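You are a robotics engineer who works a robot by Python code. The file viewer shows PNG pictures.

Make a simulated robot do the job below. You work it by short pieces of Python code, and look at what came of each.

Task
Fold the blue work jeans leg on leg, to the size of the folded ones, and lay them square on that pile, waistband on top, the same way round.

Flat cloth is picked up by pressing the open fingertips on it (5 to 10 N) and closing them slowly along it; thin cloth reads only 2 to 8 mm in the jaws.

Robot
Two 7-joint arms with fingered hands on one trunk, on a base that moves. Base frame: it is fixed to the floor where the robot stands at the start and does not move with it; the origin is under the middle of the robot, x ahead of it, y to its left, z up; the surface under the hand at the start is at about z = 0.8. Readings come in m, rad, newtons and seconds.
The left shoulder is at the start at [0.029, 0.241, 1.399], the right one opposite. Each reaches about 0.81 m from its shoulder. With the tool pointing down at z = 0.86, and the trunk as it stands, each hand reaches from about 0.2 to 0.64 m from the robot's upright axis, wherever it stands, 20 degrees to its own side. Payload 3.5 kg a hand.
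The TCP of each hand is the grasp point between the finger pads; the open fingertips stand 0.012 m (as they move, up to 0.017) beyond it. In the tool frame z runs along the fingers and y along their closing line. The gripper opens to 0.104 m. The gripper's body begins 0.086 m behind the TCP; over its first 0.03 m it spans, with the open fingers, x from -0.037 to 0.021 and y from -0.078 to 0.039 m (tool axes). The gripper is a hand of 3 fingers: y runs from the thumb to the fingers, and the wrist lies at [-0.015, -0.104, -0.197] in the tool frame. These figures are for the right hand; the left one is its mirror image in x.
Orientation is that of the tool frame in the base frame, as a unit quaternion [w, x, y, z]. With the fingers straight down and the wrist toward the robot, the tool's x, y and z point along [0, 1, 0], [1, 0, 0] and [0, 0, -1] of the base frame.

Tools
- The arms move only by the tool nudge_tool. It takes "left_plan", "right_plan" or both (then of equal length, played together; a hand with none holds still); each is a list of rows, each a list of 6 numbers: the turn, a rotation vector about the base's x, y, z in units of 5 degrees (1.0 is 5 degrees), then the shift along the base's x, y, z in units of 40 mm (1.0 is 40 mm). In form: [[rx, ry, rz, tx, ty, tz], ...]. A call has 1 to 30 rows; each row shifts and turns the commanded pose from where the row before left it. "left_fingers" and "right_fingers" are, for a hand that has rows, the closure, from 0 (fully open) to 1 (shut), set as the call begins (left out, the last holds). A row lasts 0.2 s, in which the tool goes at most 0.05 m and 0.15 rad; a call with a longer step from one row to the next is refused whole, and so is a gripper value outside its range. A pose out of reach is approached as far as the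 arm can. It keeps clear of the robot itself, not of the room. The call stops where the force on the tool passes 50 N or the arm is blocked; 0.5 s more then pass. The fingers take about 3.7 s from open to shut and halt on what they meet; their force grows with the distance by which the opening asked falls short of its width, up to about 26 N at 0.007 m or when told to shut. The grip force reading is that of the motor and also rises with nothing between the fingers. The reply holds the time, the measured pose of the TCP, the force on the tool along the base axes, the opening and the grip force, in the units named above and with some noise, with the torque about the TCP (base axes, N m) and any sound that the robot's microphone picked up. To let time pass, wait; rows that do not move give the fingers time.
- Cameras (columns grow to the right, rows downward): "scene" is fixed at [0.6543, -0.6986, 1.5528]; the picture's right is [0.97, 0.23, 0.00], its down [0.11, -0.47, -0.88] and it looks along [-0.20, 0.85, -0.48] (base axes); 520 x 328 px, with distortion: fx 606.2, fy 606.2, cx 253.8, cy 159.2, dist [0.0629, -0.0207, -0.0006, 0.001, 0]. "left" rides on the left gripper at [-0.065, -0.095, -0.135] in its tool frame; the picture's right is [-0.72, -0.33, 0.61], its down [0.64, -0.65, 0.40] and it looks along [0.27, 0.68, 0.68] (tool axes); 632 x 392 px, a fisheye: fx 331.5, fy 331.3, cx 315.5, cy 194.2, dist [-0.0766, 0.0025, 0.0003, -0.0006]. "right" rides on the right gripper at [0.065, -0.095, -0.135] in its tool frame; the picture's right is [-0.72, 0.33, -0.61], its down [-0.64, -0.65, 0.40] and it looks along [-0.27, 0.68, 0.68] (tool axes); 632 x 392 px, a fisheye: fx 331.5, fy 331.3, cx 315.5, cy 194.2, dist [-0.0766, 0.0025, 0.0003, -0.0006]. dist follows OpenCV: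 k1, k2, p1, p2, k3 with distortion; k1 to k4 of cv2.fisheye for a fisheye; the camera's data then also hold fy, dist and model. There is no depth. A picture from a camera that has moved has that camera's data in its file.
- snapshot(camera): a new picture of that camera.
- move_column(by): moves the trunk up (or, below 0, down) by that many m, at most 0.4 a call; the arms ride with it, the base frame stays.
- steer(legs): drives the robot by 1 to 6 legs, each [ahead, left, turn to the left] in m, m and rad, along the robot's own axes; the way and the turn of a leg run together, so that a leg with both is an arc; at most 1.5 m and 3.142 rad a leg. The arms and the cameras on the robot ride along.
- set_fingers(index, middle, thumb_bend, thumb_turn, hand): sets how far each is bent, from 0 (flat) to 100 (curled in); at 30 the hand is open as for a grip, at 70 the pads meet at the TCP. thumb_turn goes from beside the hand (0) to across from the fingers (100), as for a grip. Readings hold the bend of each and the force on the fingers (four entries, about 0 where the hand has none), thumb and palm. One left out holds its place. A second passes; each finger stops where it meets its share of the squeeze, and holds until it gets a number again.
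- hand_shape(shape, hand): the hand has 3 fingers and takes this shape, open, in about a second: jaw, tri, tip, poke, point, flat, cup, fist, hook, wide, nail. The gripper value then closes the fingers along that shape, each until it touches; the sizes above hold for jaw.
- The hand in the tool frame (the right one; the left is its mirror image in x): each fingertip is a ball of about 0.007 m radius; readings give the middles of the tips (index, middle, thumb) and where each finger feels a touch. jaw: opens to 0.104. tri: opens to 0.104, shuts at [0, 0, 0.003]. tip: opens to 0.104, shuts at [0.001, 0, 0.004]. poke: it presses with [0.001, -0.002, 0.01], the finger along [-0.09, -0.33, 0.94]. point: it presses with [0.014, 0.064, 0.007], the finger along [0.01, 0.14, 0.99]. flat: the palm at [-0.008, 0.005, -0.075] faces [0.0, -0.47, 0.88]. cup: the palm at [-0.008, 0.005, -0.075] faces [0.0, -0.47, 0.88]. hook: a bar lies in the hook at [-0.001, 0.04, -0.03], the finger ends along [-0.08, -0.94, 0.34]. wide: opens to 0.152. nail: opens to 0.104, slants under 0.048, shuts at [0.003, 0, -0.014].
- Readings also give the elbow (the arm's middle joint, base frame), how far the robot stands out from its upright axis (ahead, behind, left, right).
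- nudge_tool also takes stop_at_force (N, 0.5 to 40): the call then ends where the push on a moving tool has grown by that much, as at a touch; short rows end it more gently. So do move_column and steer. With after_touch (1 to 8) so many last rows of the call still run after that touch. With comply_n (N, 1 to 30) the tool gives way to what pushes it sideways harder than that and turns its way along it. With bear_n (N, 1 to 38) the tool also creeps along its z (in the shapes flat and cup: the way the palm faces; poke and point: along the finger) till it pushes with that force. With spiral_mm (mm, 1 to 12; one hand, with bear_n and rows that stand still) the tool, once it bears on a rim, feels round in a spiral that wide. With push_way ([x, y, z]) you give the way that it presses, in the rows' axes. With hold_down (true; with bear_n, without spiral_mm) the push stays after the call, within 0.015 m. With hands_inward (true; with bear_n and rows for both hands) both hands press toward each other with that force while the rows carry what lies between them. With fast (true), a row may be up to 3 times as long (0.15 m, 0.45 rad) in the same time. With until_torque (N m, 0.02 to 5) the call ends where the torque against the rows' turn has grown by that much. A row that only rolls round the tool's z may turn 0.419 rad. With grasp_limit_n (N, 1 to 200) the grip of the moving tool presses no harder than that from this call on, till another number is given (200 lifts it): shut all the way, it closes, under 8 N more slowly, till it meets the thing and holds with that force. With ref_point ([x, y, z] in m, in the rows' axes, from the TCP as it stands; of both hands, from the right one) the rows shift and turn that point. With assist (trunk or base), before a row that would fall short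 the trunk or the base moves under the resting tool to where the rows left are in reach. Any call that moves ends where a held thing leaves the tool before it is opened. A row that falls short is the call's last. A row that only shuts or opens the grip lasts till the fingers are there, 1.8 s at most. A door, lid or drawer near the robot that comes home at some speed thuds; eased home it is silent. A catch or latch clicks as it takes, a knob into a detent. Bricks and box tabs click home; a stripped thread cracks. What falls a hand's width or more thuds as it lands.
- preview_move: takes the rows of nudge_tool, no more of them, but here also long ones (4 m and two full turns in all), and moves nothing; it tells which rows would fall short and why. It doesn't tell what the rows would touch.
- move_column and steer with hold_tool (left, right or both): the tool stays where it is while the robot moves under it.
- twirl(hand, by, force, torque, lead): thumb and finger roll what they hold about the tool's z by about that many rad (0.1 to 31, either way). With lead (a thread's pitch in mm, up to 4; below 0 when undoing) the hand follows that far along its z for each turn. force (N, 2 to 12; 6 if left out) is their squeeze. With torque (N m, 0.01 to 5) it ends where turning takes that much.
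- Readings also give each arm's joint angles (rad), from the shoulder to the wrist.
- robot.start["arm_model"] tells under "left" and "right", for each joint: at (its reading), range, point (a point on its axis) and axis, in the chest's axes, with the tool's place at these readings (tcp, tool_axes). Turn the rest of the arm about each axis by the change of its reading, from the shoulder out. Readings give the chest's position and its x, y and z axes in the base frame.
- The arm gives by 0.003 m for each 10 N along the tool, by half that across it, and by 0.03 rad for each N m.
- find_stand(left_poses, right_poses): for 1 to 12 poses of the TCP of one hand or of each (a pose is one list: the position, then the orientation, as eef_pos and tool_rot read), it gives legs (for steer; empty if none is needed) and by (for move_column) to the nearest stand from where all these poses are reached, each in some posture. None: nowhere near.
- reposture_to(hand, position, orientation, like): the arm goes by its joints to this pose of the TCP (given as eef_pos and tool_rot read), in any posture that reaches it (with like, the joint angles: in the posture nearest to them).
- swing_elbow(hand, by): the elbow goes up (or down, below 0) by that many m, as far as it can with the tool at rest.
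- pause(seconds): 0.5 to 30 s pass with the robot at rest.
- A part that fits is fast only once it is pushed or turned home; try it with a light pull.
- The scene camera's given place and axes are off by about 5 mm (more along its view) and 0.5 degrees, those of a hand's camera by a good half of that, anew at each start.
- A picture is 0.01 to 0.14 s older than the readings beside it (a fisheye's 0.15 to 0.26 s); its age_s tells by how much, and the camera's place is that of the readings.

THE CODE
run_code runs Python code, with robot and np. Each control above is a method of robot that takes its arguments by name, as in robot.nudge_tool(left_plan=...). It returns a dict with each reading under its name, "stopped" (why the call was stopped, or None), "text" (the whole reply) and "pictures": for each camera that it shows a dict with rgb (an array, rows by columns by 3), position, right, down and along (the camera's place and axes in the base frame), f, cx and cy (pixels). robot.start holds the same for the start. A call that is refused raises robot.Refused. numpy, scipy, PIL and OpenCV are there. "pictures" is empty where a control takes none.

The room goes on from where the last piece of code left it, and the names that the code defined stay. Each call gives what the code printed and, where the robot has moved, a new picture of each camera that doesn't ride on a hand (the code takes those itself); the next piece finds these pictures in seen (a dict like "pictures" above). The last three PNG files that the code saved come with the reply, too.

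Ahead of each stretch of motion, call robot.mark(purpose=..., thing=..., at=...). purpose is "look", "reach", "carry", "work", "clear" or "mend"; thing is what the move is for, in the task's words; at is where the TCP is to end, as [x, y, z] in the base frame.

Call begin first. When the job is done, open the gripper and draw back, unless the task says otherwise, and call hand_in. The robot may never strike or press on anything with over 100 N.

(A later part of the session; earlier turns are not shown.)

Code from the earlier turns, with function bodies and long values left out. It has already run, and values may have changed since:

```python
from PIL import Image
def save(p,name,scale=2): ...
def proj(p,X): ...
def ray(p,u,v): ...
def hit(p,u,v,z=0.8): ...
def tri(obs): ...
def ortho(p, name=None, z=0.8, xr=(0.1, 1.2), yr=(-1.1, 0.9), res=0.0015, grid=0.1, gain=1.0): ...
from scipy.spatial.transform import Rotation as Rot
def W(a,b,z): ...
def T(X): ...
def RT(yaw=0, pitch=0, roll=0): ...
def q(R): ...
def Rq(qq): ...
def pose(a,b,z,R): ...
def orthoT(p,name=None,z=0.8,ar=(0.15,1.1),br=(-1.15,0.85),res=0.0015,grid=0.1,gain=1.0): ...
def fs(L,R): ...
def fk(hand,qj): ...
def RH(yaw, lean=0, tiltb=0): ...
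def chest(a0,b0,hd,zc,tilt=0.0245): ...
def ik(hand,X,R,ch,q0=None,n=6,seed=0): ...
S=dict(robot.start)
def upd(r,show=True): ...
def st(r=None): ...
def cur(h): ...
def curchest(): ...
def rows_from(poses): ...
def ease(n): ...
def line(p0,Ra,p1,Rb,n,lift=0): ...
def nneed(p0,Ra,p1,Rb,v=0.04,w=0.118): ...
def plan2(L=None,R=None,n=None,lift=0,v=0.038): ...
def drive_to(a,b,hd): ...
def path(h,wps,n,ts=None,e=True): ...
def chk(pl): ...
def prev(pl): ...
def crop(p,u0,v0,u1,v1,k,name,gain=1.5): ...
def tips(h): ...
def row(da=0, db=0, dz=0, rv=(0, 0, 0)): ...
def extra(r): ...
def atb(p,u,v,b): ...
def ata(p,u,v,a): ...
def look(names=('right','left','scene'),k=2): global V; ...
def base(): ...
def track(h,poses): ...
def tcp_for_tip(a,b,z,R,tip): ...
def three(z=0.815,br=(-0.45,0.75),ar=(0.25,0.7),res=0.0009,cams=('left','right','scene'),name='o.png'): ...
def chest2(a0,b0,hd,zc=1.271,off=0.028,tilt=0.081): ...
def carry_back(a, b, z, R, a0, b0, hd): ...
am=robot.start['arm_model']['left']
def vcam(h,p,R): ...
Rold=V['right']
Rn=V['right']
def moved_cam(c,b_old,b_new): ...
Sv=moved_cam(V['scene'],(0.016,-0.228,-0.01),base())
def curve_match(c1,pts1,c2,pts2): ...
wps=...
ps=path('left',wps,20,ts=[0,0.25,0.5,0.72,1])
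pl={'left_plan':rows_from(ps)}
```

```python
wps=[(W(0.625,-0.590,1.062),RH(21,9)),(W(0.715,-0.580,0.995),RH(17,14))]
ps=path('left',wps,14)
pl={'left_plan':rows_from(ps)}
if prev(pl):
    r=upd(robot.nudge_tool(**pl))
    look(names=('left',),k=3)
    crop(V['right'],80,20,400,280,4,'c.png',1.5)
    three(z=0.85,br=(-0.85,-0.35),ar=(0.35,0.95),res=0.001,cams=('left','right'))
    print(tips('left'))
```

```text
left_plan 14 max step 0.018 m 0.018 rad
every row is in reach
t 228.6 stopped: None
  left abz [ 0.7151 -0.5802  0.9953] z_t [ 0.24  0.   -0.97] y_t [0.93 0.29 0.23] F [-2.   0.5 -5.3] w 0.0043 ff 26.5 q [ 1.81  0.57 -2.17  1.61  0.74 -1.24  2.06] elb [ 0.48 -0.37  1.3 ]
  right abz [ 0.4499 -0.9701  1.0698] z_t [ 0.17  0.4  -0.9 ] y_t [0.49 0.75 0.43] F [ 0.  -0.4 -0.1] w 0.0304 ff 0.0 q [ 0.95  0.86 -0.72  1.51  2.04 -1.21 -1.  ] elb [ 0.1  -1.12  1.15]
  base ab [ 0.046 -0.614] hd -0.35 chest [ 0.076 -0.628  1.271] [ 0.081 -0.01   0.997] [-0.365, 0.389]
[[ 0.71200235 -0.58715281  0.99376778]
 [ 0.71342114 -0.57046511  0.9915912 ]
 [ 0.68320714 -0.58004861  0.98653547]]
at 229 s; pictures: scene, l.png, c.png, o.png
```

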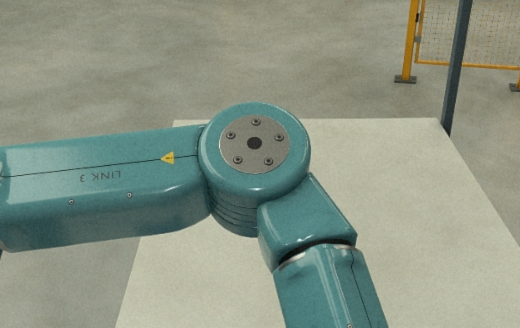

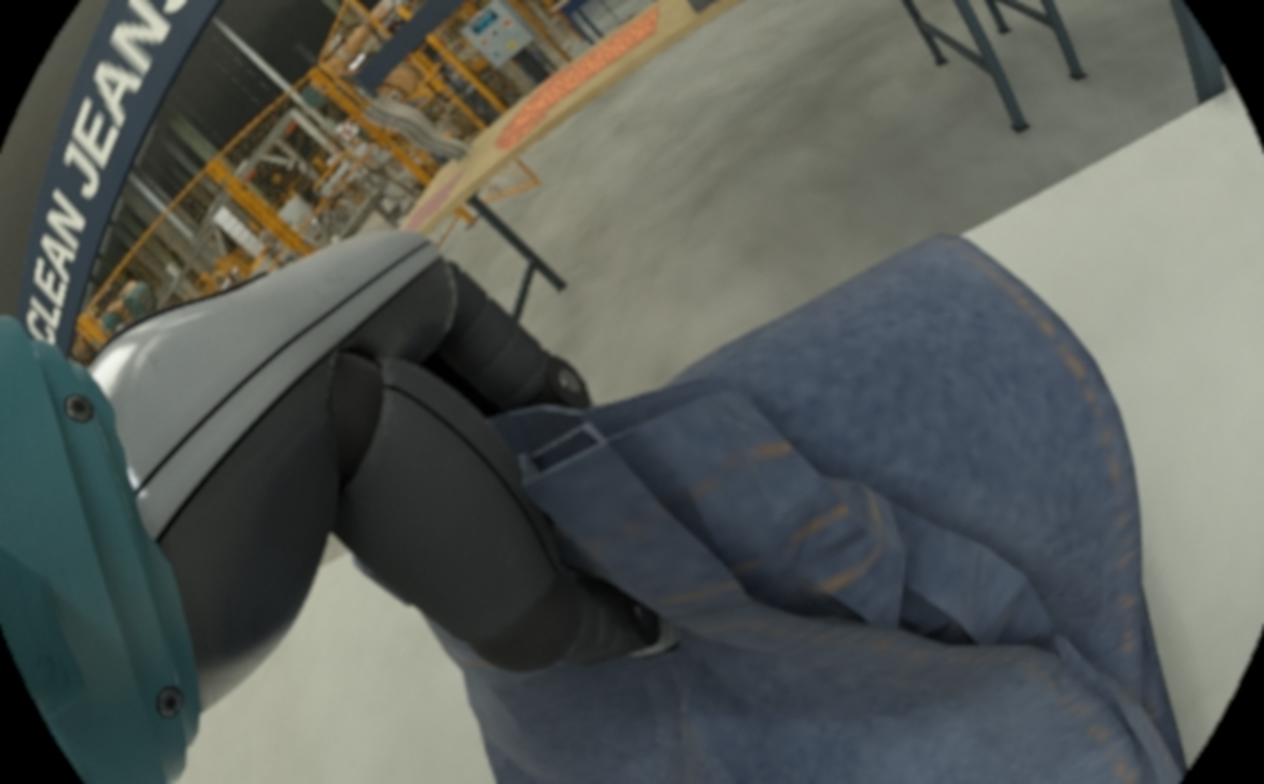

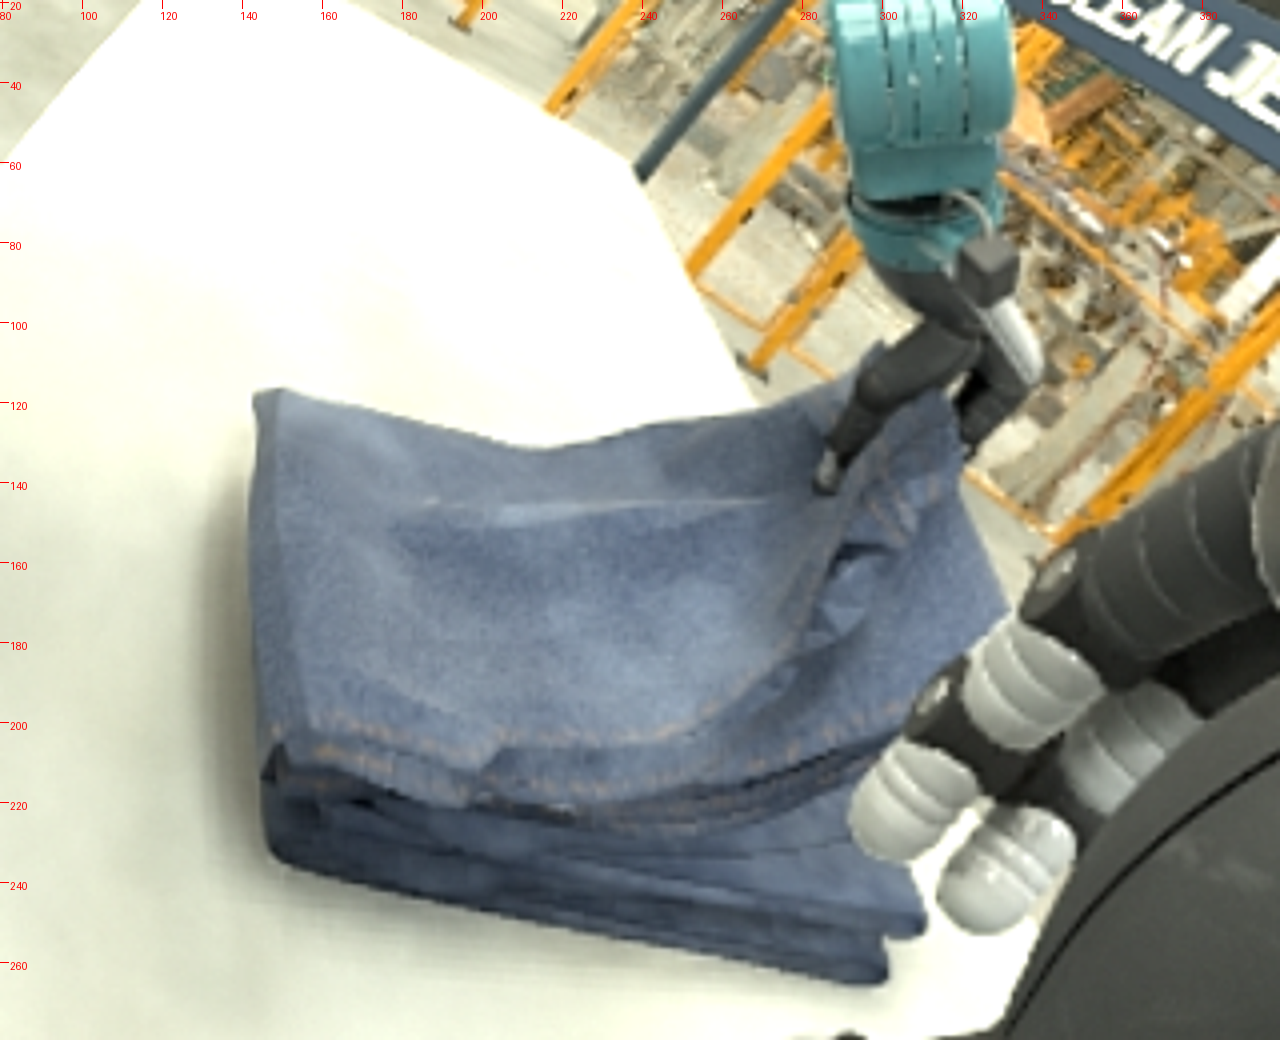

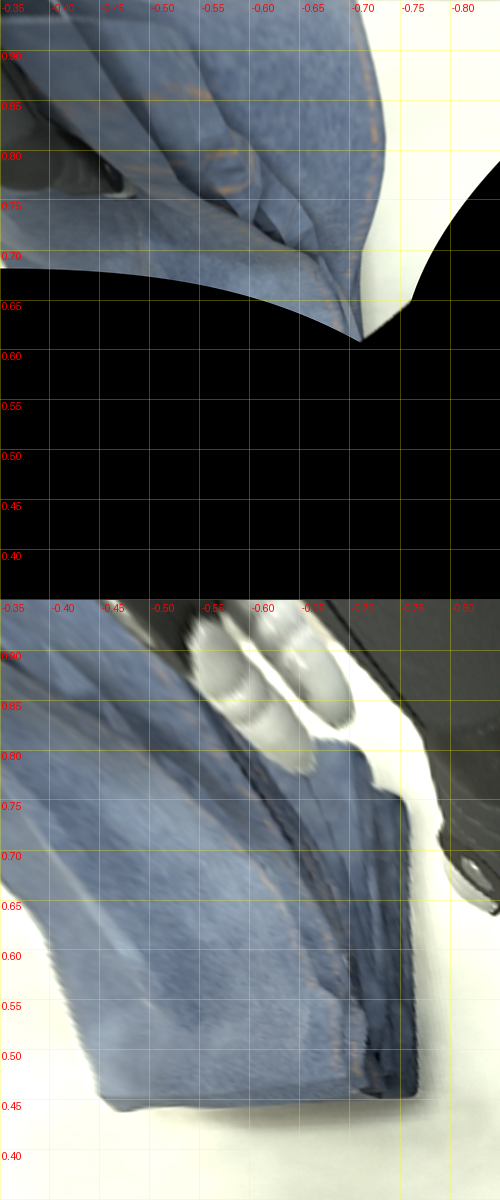

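```python
Rc=V['right']; Lc=V['left']
print('left edge'); curve_match(Lc,[(217,313),(230,332),(237,360),(246,388)],Rc,[(150,117),(180,123),(215,131),(243,125),(268,121),(290,113),(299,105)])
print('right edge (top of wing)'); curve_match(Lc,[(565,220),(570,260),(571,292),(580,330),(591,380)],Rc,[(200,220),(228,225),(250,223),(270,215),(295,204),(320,190)])
print('wing tip',T(tri([(Rc,332,171),(Lc,472,117)])[0]))
for z in (0.85,0.86,0.87): print(z,T(hit(Rc,143,118,z)).round(3),T(hit(Rc,144,180,z)).round(3),T(hit(Rc,146,212,z)).round(3))
crop(Lc,150,90,632,392,3,'c.png',1.5)
```

```text
left edge
   (217, 313) [ 0.682 -0.523  1.019] 0.0035
   (230, 332) [ 0.664 -0.549  1.026] 0.002
   (237, 360) [ 0.639 -0.587  1.047] 0.0001
   (246, 388) [ 0.625 -0.611  1.062] 0.0001
right edge (top of wing)
   (565, 220) [ 0.695 -0.704  0.966] 0.0004
   (570, 260) [ 0.685 -0.703  0.94 ] 0.0003
   (571, 292) [ 0.674 -0.7    0.92 ] 0.0
   (580, 330) [ 0.654 -0.703  0.895] 0.0003
   (591, 380) [ 0.617 -0.709  0.869] 0.0002
wing tip [ 0.72683571 -0.67689082  1.01494803]
0.85 [ 0.439 -0.468  0.85 ] [ 0.45  -0.657  0.85 ] [ 0.454 -0.726  0.85 ]
0.86 [ 0.435 -0.487  0.86 ] [ 0.446 -0.67   0.86 ] [ 0.45  -0.737  0.86 ]
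0.87 [ 0.431 -0.507  0.87 ] [ 0.442 -0.684  0.87 ] [ 0.445 -0.748  0.87 ]
at 229 s; pictures: c.png
```

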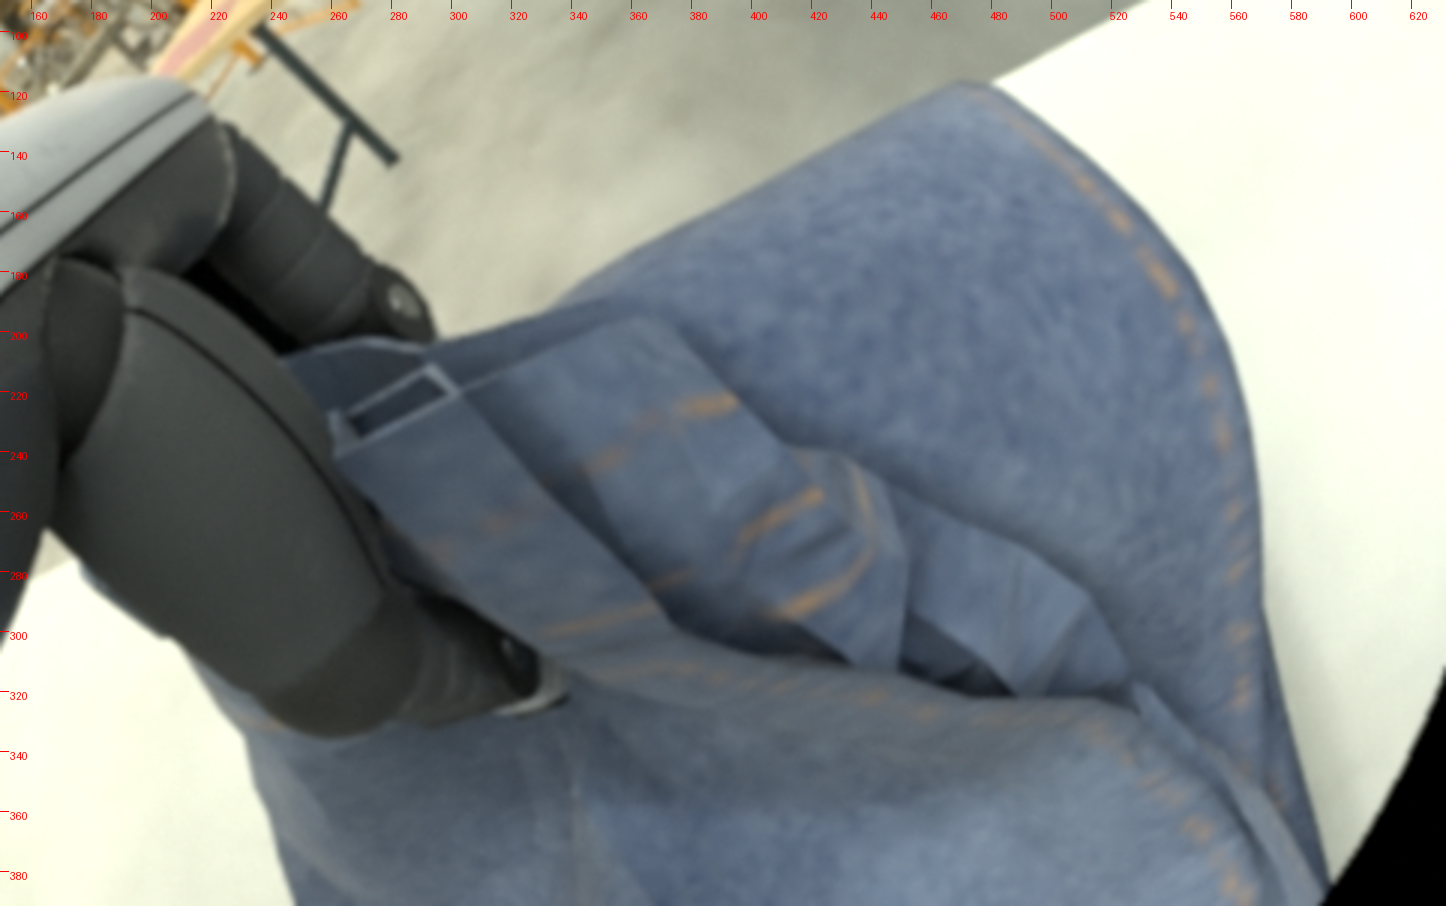

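```python
wps=[(W(0.752,-0.576,0.985),RH(13,10)),(W(0.777,-0.573,0.952),RH(8,5))]
ps=path('left',wps,10)
pl={'left_plan':rows_from(ps)}
if prev(pl):
    r=upd(robot.nudge_tool(**pl))
    look(names=('left',),k=3)
    crop(V['right'],80,20,400,280,4,'c.png',1.5)
    three(z=0.86,br=(-0.85,-0.35),ar=(0.35,0.95),res=0.001,cams=('left','right'))
    print(tips('left')); extra(r)
    print({k:v for k,v in S.items() if 'stand' in k or 'trunk' in k or 'column' in k})
    print(r['text'])
```

```text
left_plan 10 max step 0.009 m 0.029 rad
every row is in reach
t 231.9 stopped: None
  left abz [ 0.7771 -0.5738  0.9517] z_t [ 0.09 -0.   -1.  ] y_t [0.99 0.14 0.09] F [-1.7  0.1 -3.6] w 0.0043 ff 25.7 q [ 1.68  0.49 -2.14  1.13  1.   -0.86  1.56] elb [ 0.48 -0.39  1.26]
  right abz [ 0.4498 -0.9702  1.0698] z_t [ 0.17  0.4  -0.9 ] y_t [0.49 0.75 0.43] F [ 0.3 -0.3 -0.2] w 0.0304 ff 0.2 q [ 0.95  0.86 -0.72  1.51  2.04 -1.21 -1.  ] elb [ 0.1  -1.12  1.15]
  base ab [ 0.046 -0.614] hd -0.35 chest [ 0.076 -0.628  1.27 ] [ 0.081 -0.01   0.997] [-0.365, 0.389]
[[ 0.77267555 -0.58003133  0.95063623]
 [ 0.77637488 -0.56370727  0.94838458]
 [ 0.7435373  -0.57078196  0.94693474]]
left joints allow a turn about the tool's z of: [0.524, -0.698]
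{'trunk travel left (down, up)': [-0.365, 0.389], 'stands out': [0.7, 0.24, 0.44, 0.53]}
time: 231.9
left_eef_pos: [0.8878, -0.3806, 0.9517]
left_tool_rot: [0.031, 0.565, 0.824, 0.031]
left_force: [-1.7, -0.3, -3.6]
left_torque: [-0.07, -0.1, -0.05]
left_grip_width: 0.0043
left_finger_force: 25.7
left_shape: jaw
left_bend: [73.0, 72.0, 58.0, 100.0]
left_finger forces: [0.0, 0.0, 0.0, 0.0, 0.0, 0.0]
left_fingertips: [[-0.0056, -0.0053, 0.0007], [0.0101, 0.0004, 0.0032], [0.0076, -0.0331, 0.0018]]
left_joint angles: [1.682, 0.492, -2.14, 1.131, 0.998, -0.864, 1.559]
left_elbow: [0.557, -0.271, 1.262]
right_eef_pos: [0.66, -0.8414, 1.0698]
right_tool_rot: [0.002, 0.161, 0.961, 0.224]
right_force: [0.4, -0.2, -0.2]
right_torque: [0.07, 0.01, 0.12]
right_grip_width: 0.0304
right_finger_force: 0.2
right_shape: jaw
right_bend: [59.0, 59.0, 58.0, 100.0]
right_finger forces: [0.0, 0.0, 0.0, 0.0, 0.0, 0.0]
right_fingertips: [[0.0047, 0.0211, 0.0032], [-0.0101, 0.0215, 0.0039], [0.0006, -0.023, 0.0034]]
right_joint angles: [0.953, 0.862, -0.717, 1.511, 2.042, -1.206, -1.0]
right_elbow: [0.357, -1.071, 1.15]
left joints allow a turn about the tool's z of: [0.524, -0.698]
trunk travel left (down, up): [-0.365, 0.389]
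robot x, y, heading: [0.1857, -0.5873, -0.119]
stands out: [0.7, 0.24, 0.44, 0.53]
chest position: [0.2182, -0.5939, 1.2705]
chest axes: [[0.9894, -0.1197, -0.0817], [0.1201, 0.9928, 0.0], [0.0811, -0.0098, 0.9967]]
at 232 s; pictures: scene, l.png, c.png, o.png
```

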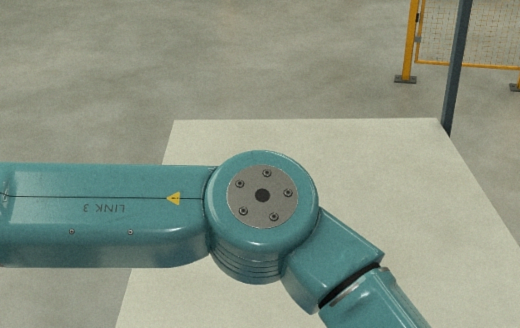

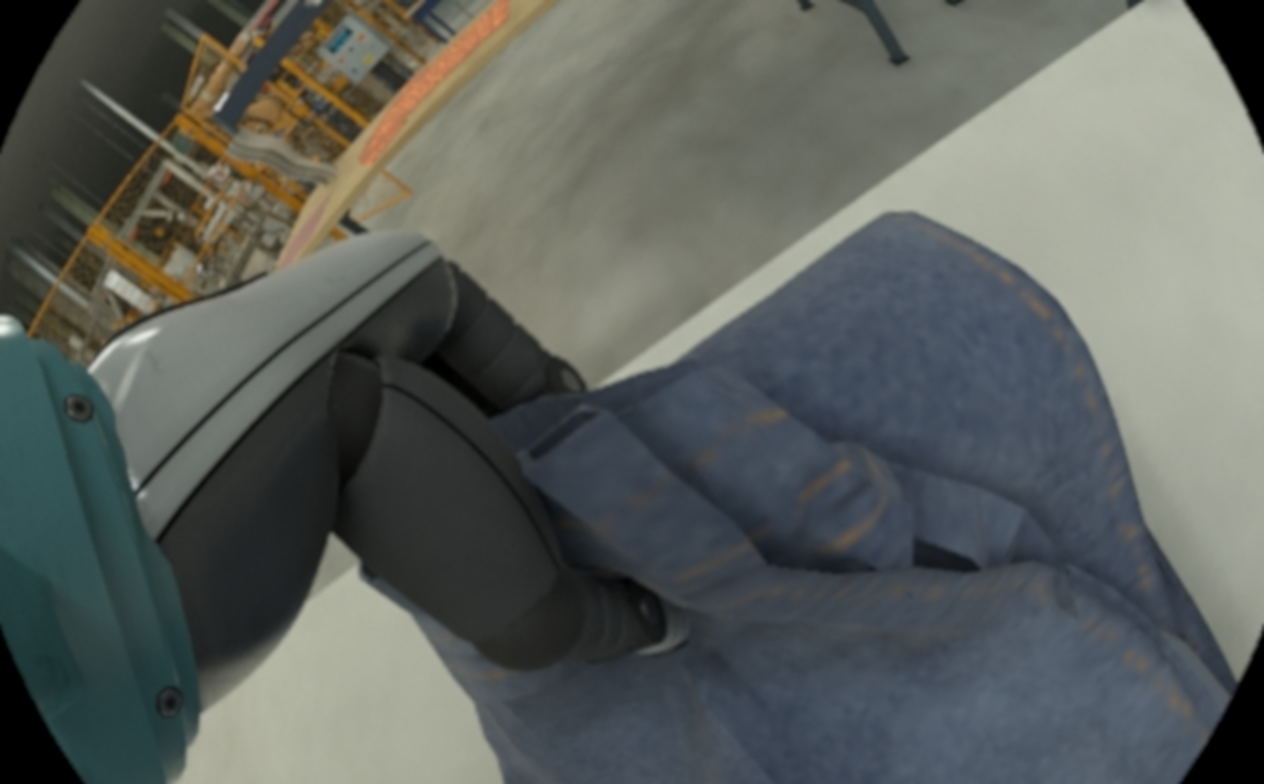

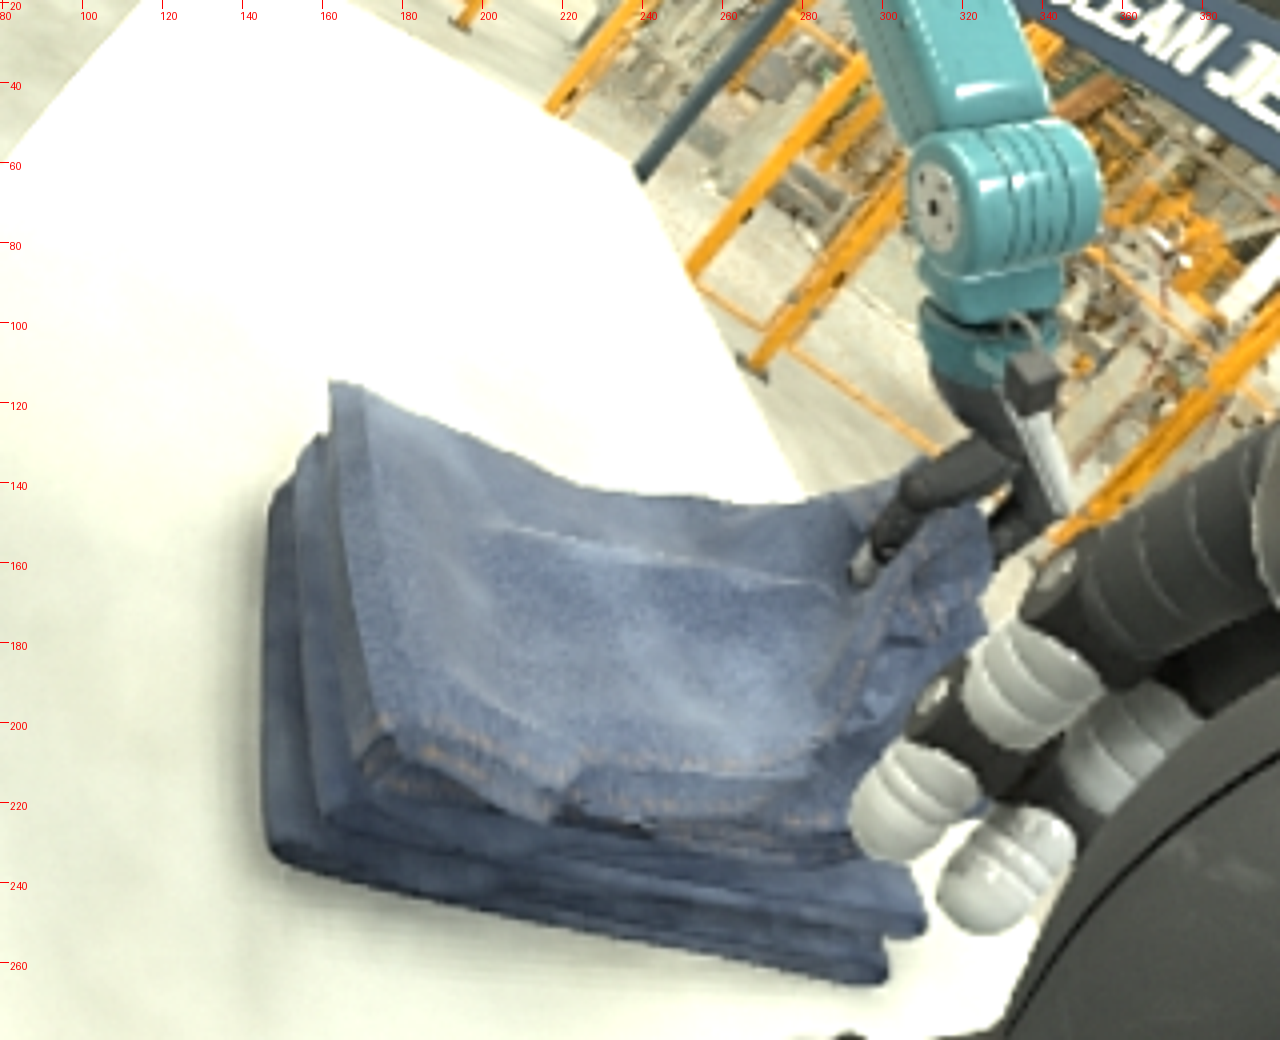

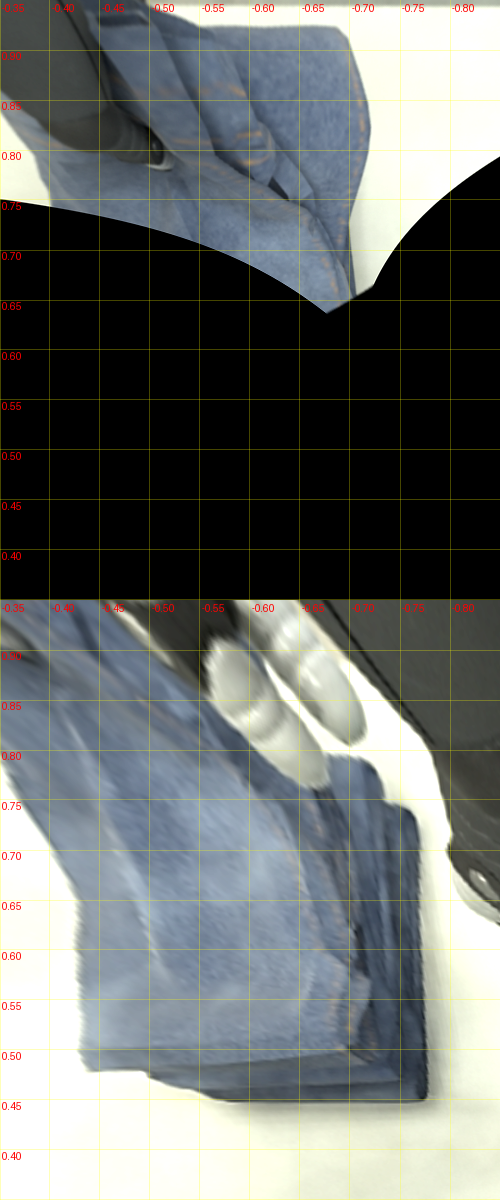

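```python
r=upd(robot.move_column(by=-0.08,stop_at_force=10))
look(names=('left',),k=3)
crop(V['right'],100,0,400,240,4,'c.png',1.5)
three(z=0.865,br=(-0.85,-0.35),ar=(0.35,0.95),res=0.001,cams=('left','right'))
print(tips('left'))
```

```text
t 236.5 stopped: the force on the tool changed by as much as was asked; the commanded pose is now the measured one
  left abz [ 0.7792 -0.5732  0.8965] z_t [ 0.09 -0.01 -1.  ] y_t [0.99 0.14 0.09] F [3.3 0.5 1.7] w 0.0043 ff 25.2 q [ 1.35  0.61 -1.4   1.24  0.61 -1.16  1.31] elb [ 0.48 -0.36  1.12]
  right abz [ 0.4493 -0.97    1.0099] z_t [ 0.17  0.4  -0.9 ] y_t [0.49 0.75 0.43] F [-0.6 -0.7  0. ] w 0.0304 ff 0.0 q [ 0.82  0.76 -0.42  1.59  1.86 -1.35 -0.91] elb [ 0.11 -1.11  1.05]
  base ab [ 0.046 -0.614] hd -0.35 chest [ 0.09  -0.633  1.212] [ 0.122 -0.015  0.992] [-0.305, 0.449]
[[ 0.776889   -0.57791681  0.89411602]
 [ 0.77848975 -0.56318303  0.89313444]
 [ 0.74596432 -0.57008407  0.89121559]]
at 237 s; pictures: scene, l.png, c.png, o.png
```

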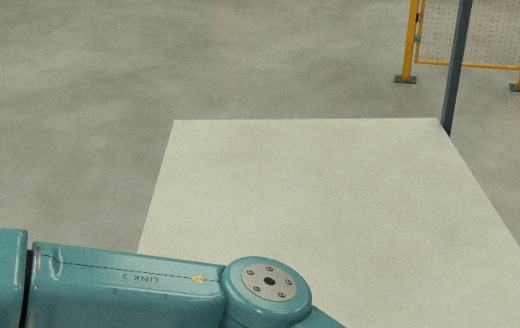

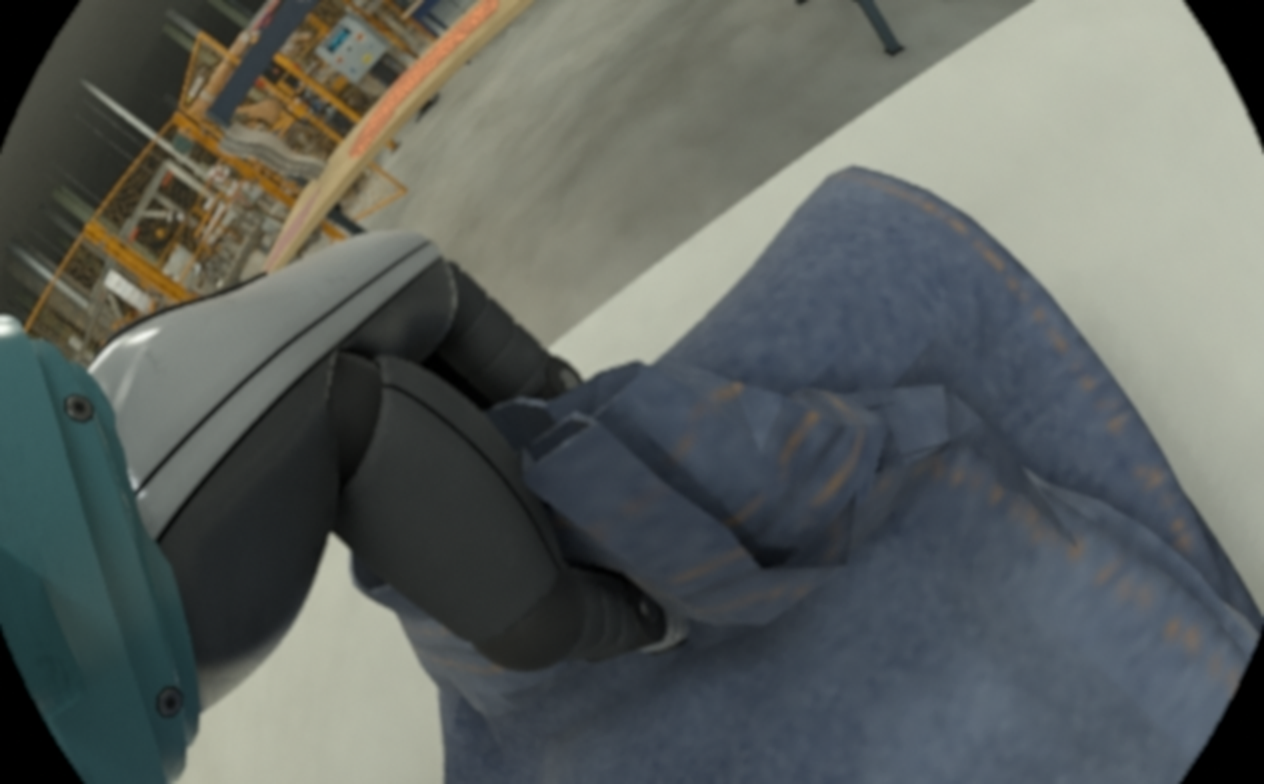

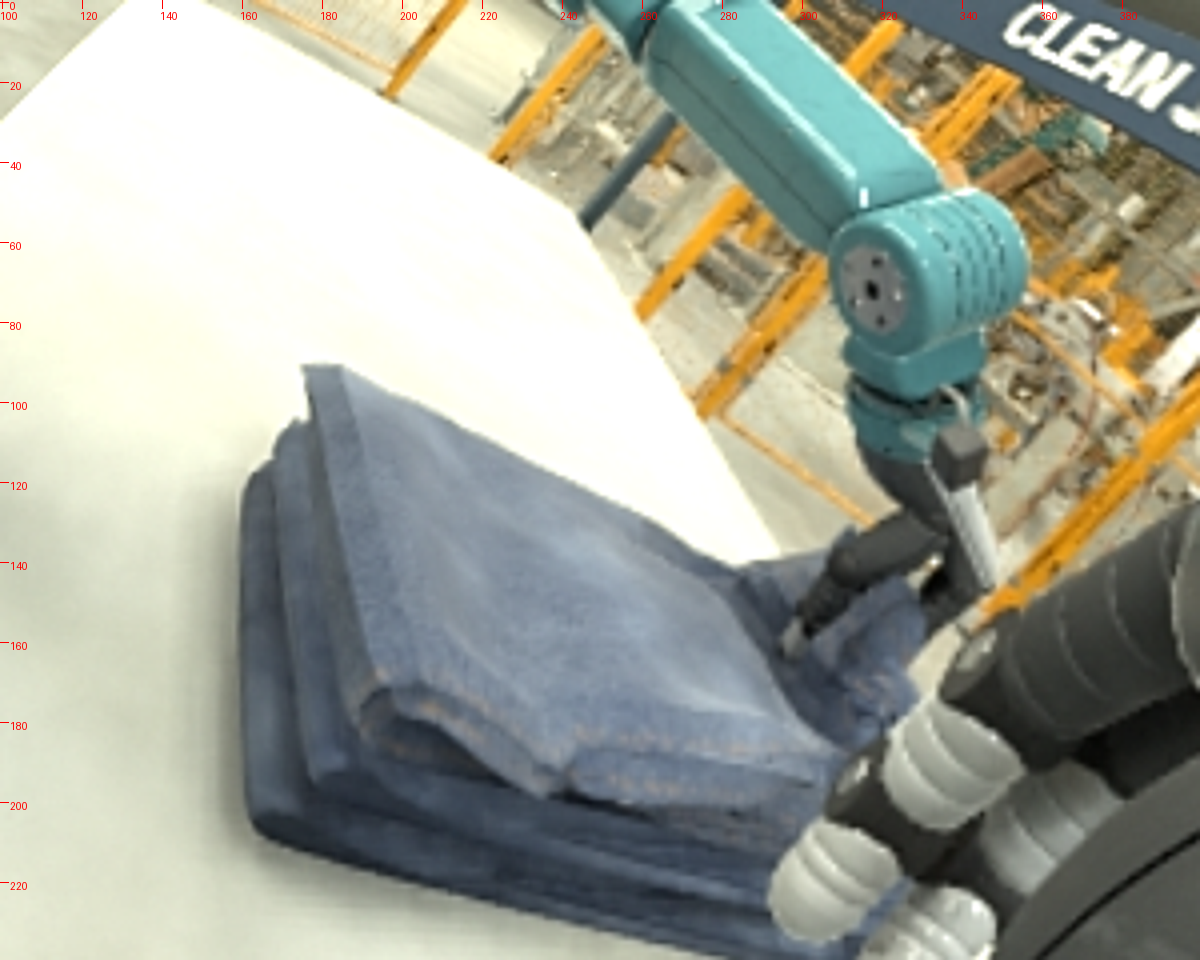

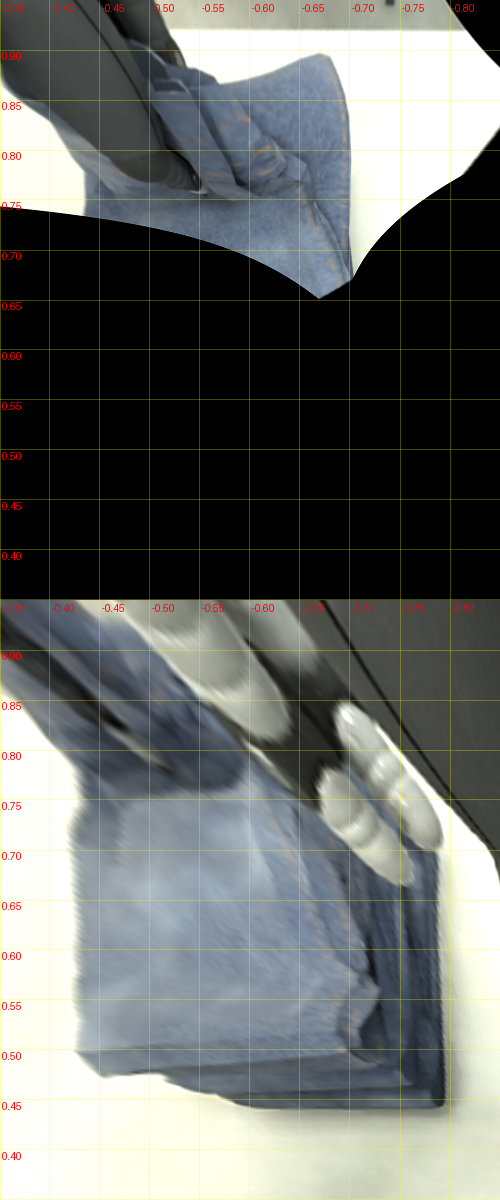

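```python
wps=[(W(0.795,-0.573,0.894),RH(6,4)),(W(0.815,-0.573,0.893),RH(4,4)),(W(0.858,-0.573,0.893),RH(3,5))]
ps=path('left',wps,20,ts=[0,0.3,0.62,1])
pl={'left_plan':rows_from(ps)}
print(track('left',ps)[-1])
if prev(pl):
    robot.mark(purpose='work',thing='waistband end of the jeans, laid flat',at=[float(x) for x in wps[-1][0]])
    r=upd(robot.nudge_tool(**pl,left_fingers=0.0))
    look(names=('left',),k=3)
    crop(V['right'],100,0,400,240,4,'c.png',1.5)
    three(z=0.865,br=(-0.85,-0.35),ar=(0.35,0.95),res=0.001,cams=('left','right'))
    print(tips('left'))
```

```text
(np.float64(0.0), array([ 1.42,  0.27, -1.33,  0.41,  0.83, -0.8 ,  0.77]), array([ 0.48, -0.46,  1.14]), array([ 0.74, -0.56,  1.08]))
left_plan 20 max step 0.006 m 0.008 rad
every row is in reach
t 241.2 stopped: None
  left abz [ 0.8572 -0.5735  0.8923] z_t [ 0.08 -0.   -1.  ] y_t [1.   0.05 0.08] F [-1.3  0.7  1. ] w 0.0952 ff 0.0 q [ 1.42  0.27 -1.32  0.42  0.82 -0.8   0.77] elb [ 0.48 -0.46  1.14]
  right abz [ 0.4495 -0.9701  1.0098] z_t [ 0.17  0.4  -0.9 ] y_t [0.49 0.75 0.43] F [-0.1 -0.2  0.1] w 0.0304 ff 0.1 q [ 0.82  0.76 -0.42  1.59  1.86 -1.35 -0.91] elb [ 0.11 -1.11  1.05]
  base ab [ 0.046 -0.614] hd -0.35 chest [ 0.09  -0.633  1.211] [ 0.122 -0.015  0.992] [-0.305, 0.449]
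[[ 0.91400974 -0.5759733   0.89307786]
 [ 0.91643221 -0.55951345  0.89445447]
 [ 0.79926935 -0.57608999  0.88572395]]
at 242 s; pictures: scene, l.png, c.png, o.png
```

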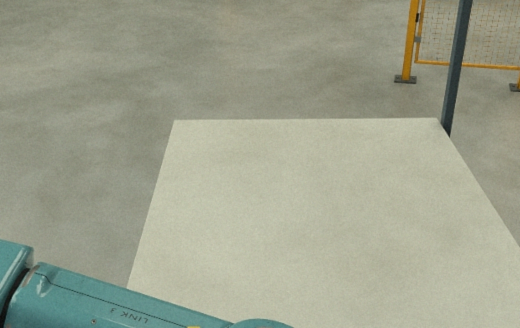

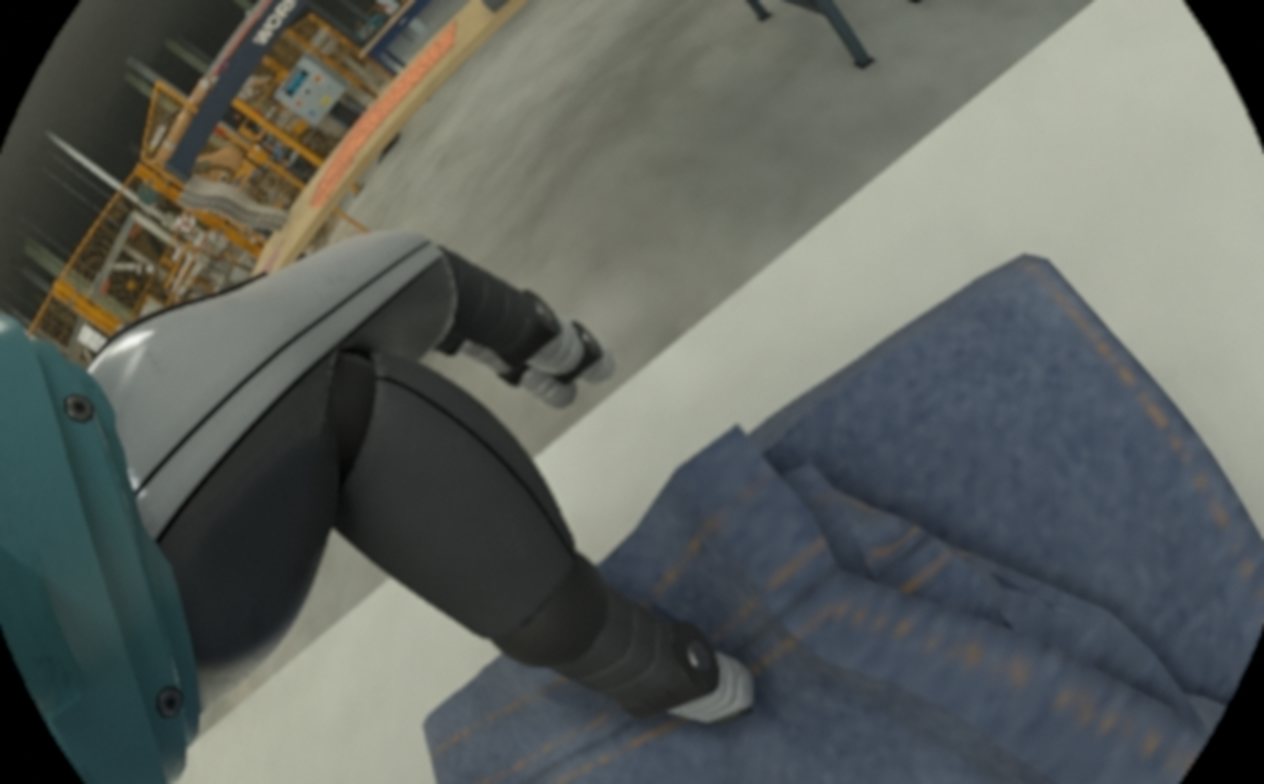

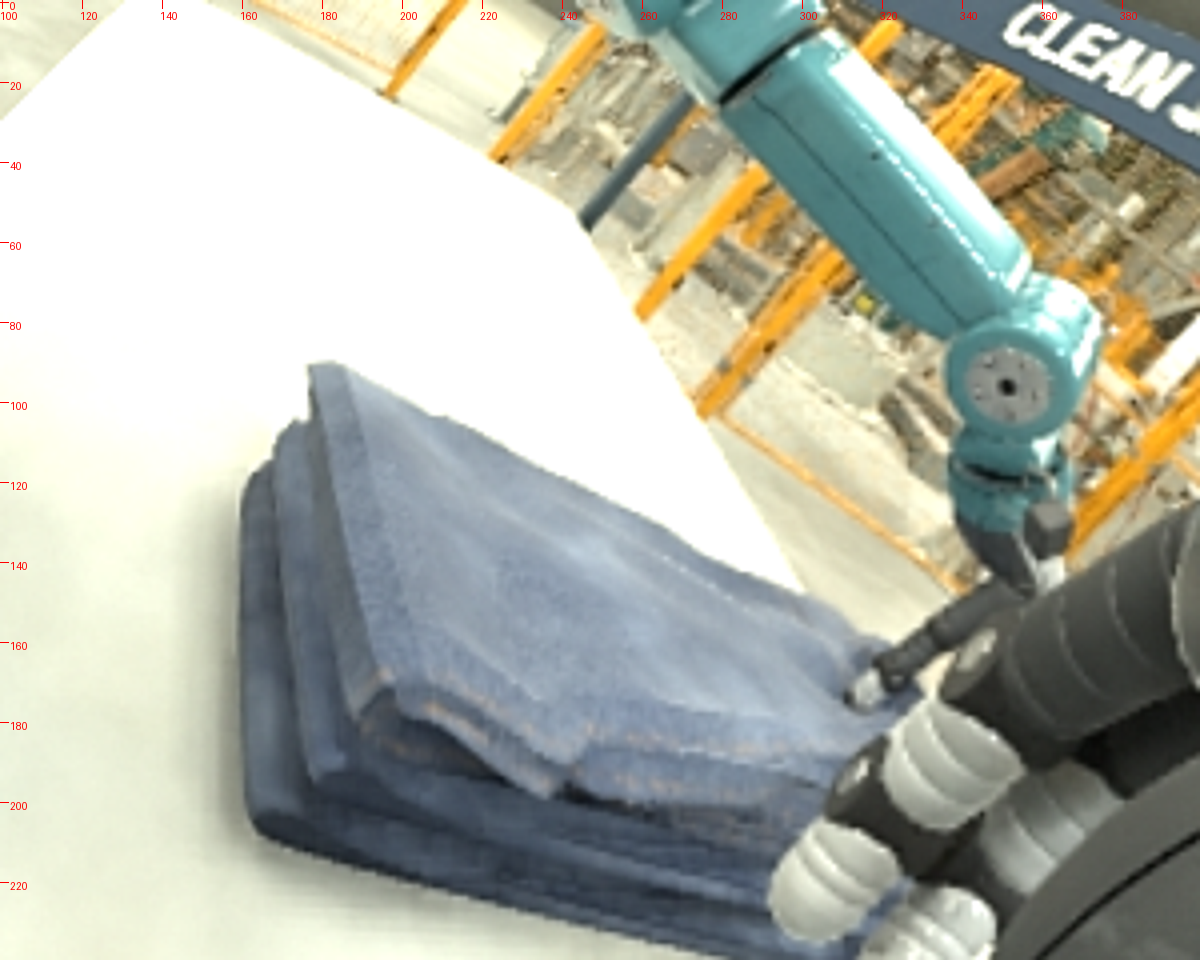

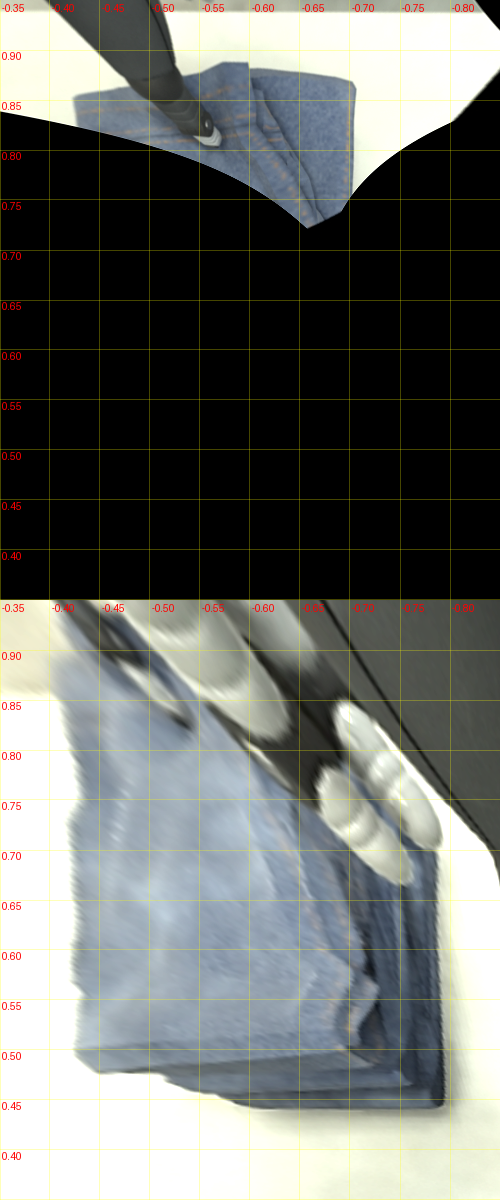

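```python
keys={'nR':(0.478,-0.74,0.86),'nL':(0.478,-0.44,0.86),'fR':(0.87,-0.71,0.87),'fL':(0.87,-0.43,0.87)}
best=None
for (a,b,z,yaw,le,tb) in [(0.58,-0.46,1.13,0,0,0),(0.55,-0.44,1.13,-10,0,0),(0.55,-0.42,1.13,0,0,-10),(0.52,-0.42,1.13,0,5,-5),(0.52,-0.45,1.15,10,5,0)]:
    p=W(a,b,z);R_=RH(yaw,le,tb); c=vcam('left',p,R_)
    print((a,b,z,yaw,le,tb),T(c['position']).round(2),{k:tuple(int(np.ravel(x)[0]) for x in proj(c,W(*v)[None])[:2]) for k,v in keys.items()},track('left',line(*cur('left'),p,R_,8))[-1][:2])
```

```text
(0.58, -0.46, 1.13, 0, 0, 0) [ 0.48 -0.52  1.26] {'nR': (644, 217), 'nL': (476, 381), 'fR': (462, 69), 'fL': (344, 175)} (np.float64(0.0), array([ 1.7 ,  1.24, -1.12,  2.22,  1.22, -1.75,  1.21]))
(0.55, -0.44, 1.13, -10, 0, 0) [ 0.44 -0.49  1.26] {'nR': (618, 161), 'nL': (488, 347), 'fR': (423, 66), 'fL': (324, 180)} (np.float64(0.0), array([ 1.71,  1.41, -1.1 ,  2.32,  1.34, -1.61,  1.03]))
(0.55, -0.42, 1.13, 0, 0, -10) [ 0.45 -0.46  1.27] {'nR': (620, 221), 'nL': (461, 366), 'fR': (457, 82), 'fL': (334, 166)} (np.float64(0.0), array([ 1.61,  1.56, -1.02,  2.33,  1.38, -1.49,  1.17]))
(0.52, -0.42, 1.13, 0, 5, -5) [ 0.41 -0.47  1.26] {'nR': (632, 198), 'nL': (475, 351), 'fR': (465, 76), 'fL': (352, 163)} (np.float64(0.006), array([ 2.79,  1.57, -2.14,  2.48,  1.33, -1.59,  1.25]))
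(0.52, -0.45, 1.15, 10, 5, 0) [ 0.43 -0.53  1.28] {'nR': (644, 232), 'nL': (465, 358), 'fR': (497, 72), 'fL': (378, 152)} (np.float64(0.0), array([ 1.8 ,  1.25, -1.08,  2.47,  1.29, -1.98,  1.55]))
at 242 s; pictures: none, as the robot has not moved
```

```python
p=W(0.52,-0.41,1.14);R_=RH(-8,-2,-8); c=vcam('left',p,R_)
print({k:tuple(int(np.ravel(x)[0]) for x in proj(c,W(*v)[None])[:2]) for k,v in keys.items()})
wps=[(W(0.852,-0.572,0.94),RH(3,5)),(W(0.74,-0.52,1.06),RH(0,3,-3)),(p,R_)]
ps=path('left',wps,16,ts=[0,0.2,0.55,1])
pl={'left_plan':rows_from(ps)}
print(track('left',ps)[-1])
if prev(pl):
    robot.mark(purpose='clear',thing='folded blue work jeans',at=[float(x) for x in p])
    r=upd(robot.nudge_tool(**pl))
    look(names=('left',),k=3)
    crop(V['right'],100,40,400,280,4,'c.png',1.5)
    Is=[np.array(orthoT(V[c],z=0.868,br=(-0.82,-0.35),ar=(0.4,0.95),res=0.0007,grid=0.05,gain=1.5)) for c in ('left','right')]
    Image.fromarray(np.hstack(Is)).save('o.png')
```

```text
{'nR': (596, 175), 'nL': (465, 332), 'fR': (421, 74), 'fL': (315, 166)}
(np.float64(0.0), array([ 1.69,  1.65, -1.03,  2.37,  1.52, -1.47,  0.99]), array([ 0.3 , -0.13,  1.22]), array([ 0.43, -0.35,  1.33]))
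left_plan 16 max step 0.045 m 0.032 rad
every row is in reach
t 248.4 stopped: None
  left abz [ 0.5212 -0.4097  1.1395] z_t [-0.03 -0.14 -0.99] y_t [ 0.99 -0.14 -0.01] F [ 0.1 -0.2  0.1] w 0.1006 ff 0.0 q [ 1.64  1.65 -0.99  2.37  1.52 -1.47  1.  ] elb [ 0.3  -0.13  1.23]
  right abz [ 0.4498 -0.9702  1.0097] z_t [ 0.17  0.4  -0.9 ] y_t [0.49 0.75 0.43] F [ 0.3 -0.3 -0.3] w 0.0304 ff 0.2 q [ 0.82  0.76 -0.42  1.59  1.86 -1.35 -0.91] elb [ 0.11 -1.11  1.05]
  base ab [ 0.046 -0.614] hd -0.35 chest [ 0.09  -0.633  1.212] [ 0.122 -0.015  0.992] [-0.305, 0.449]
at 248 s; pictures: scene, l.png, c.png, o.png
```

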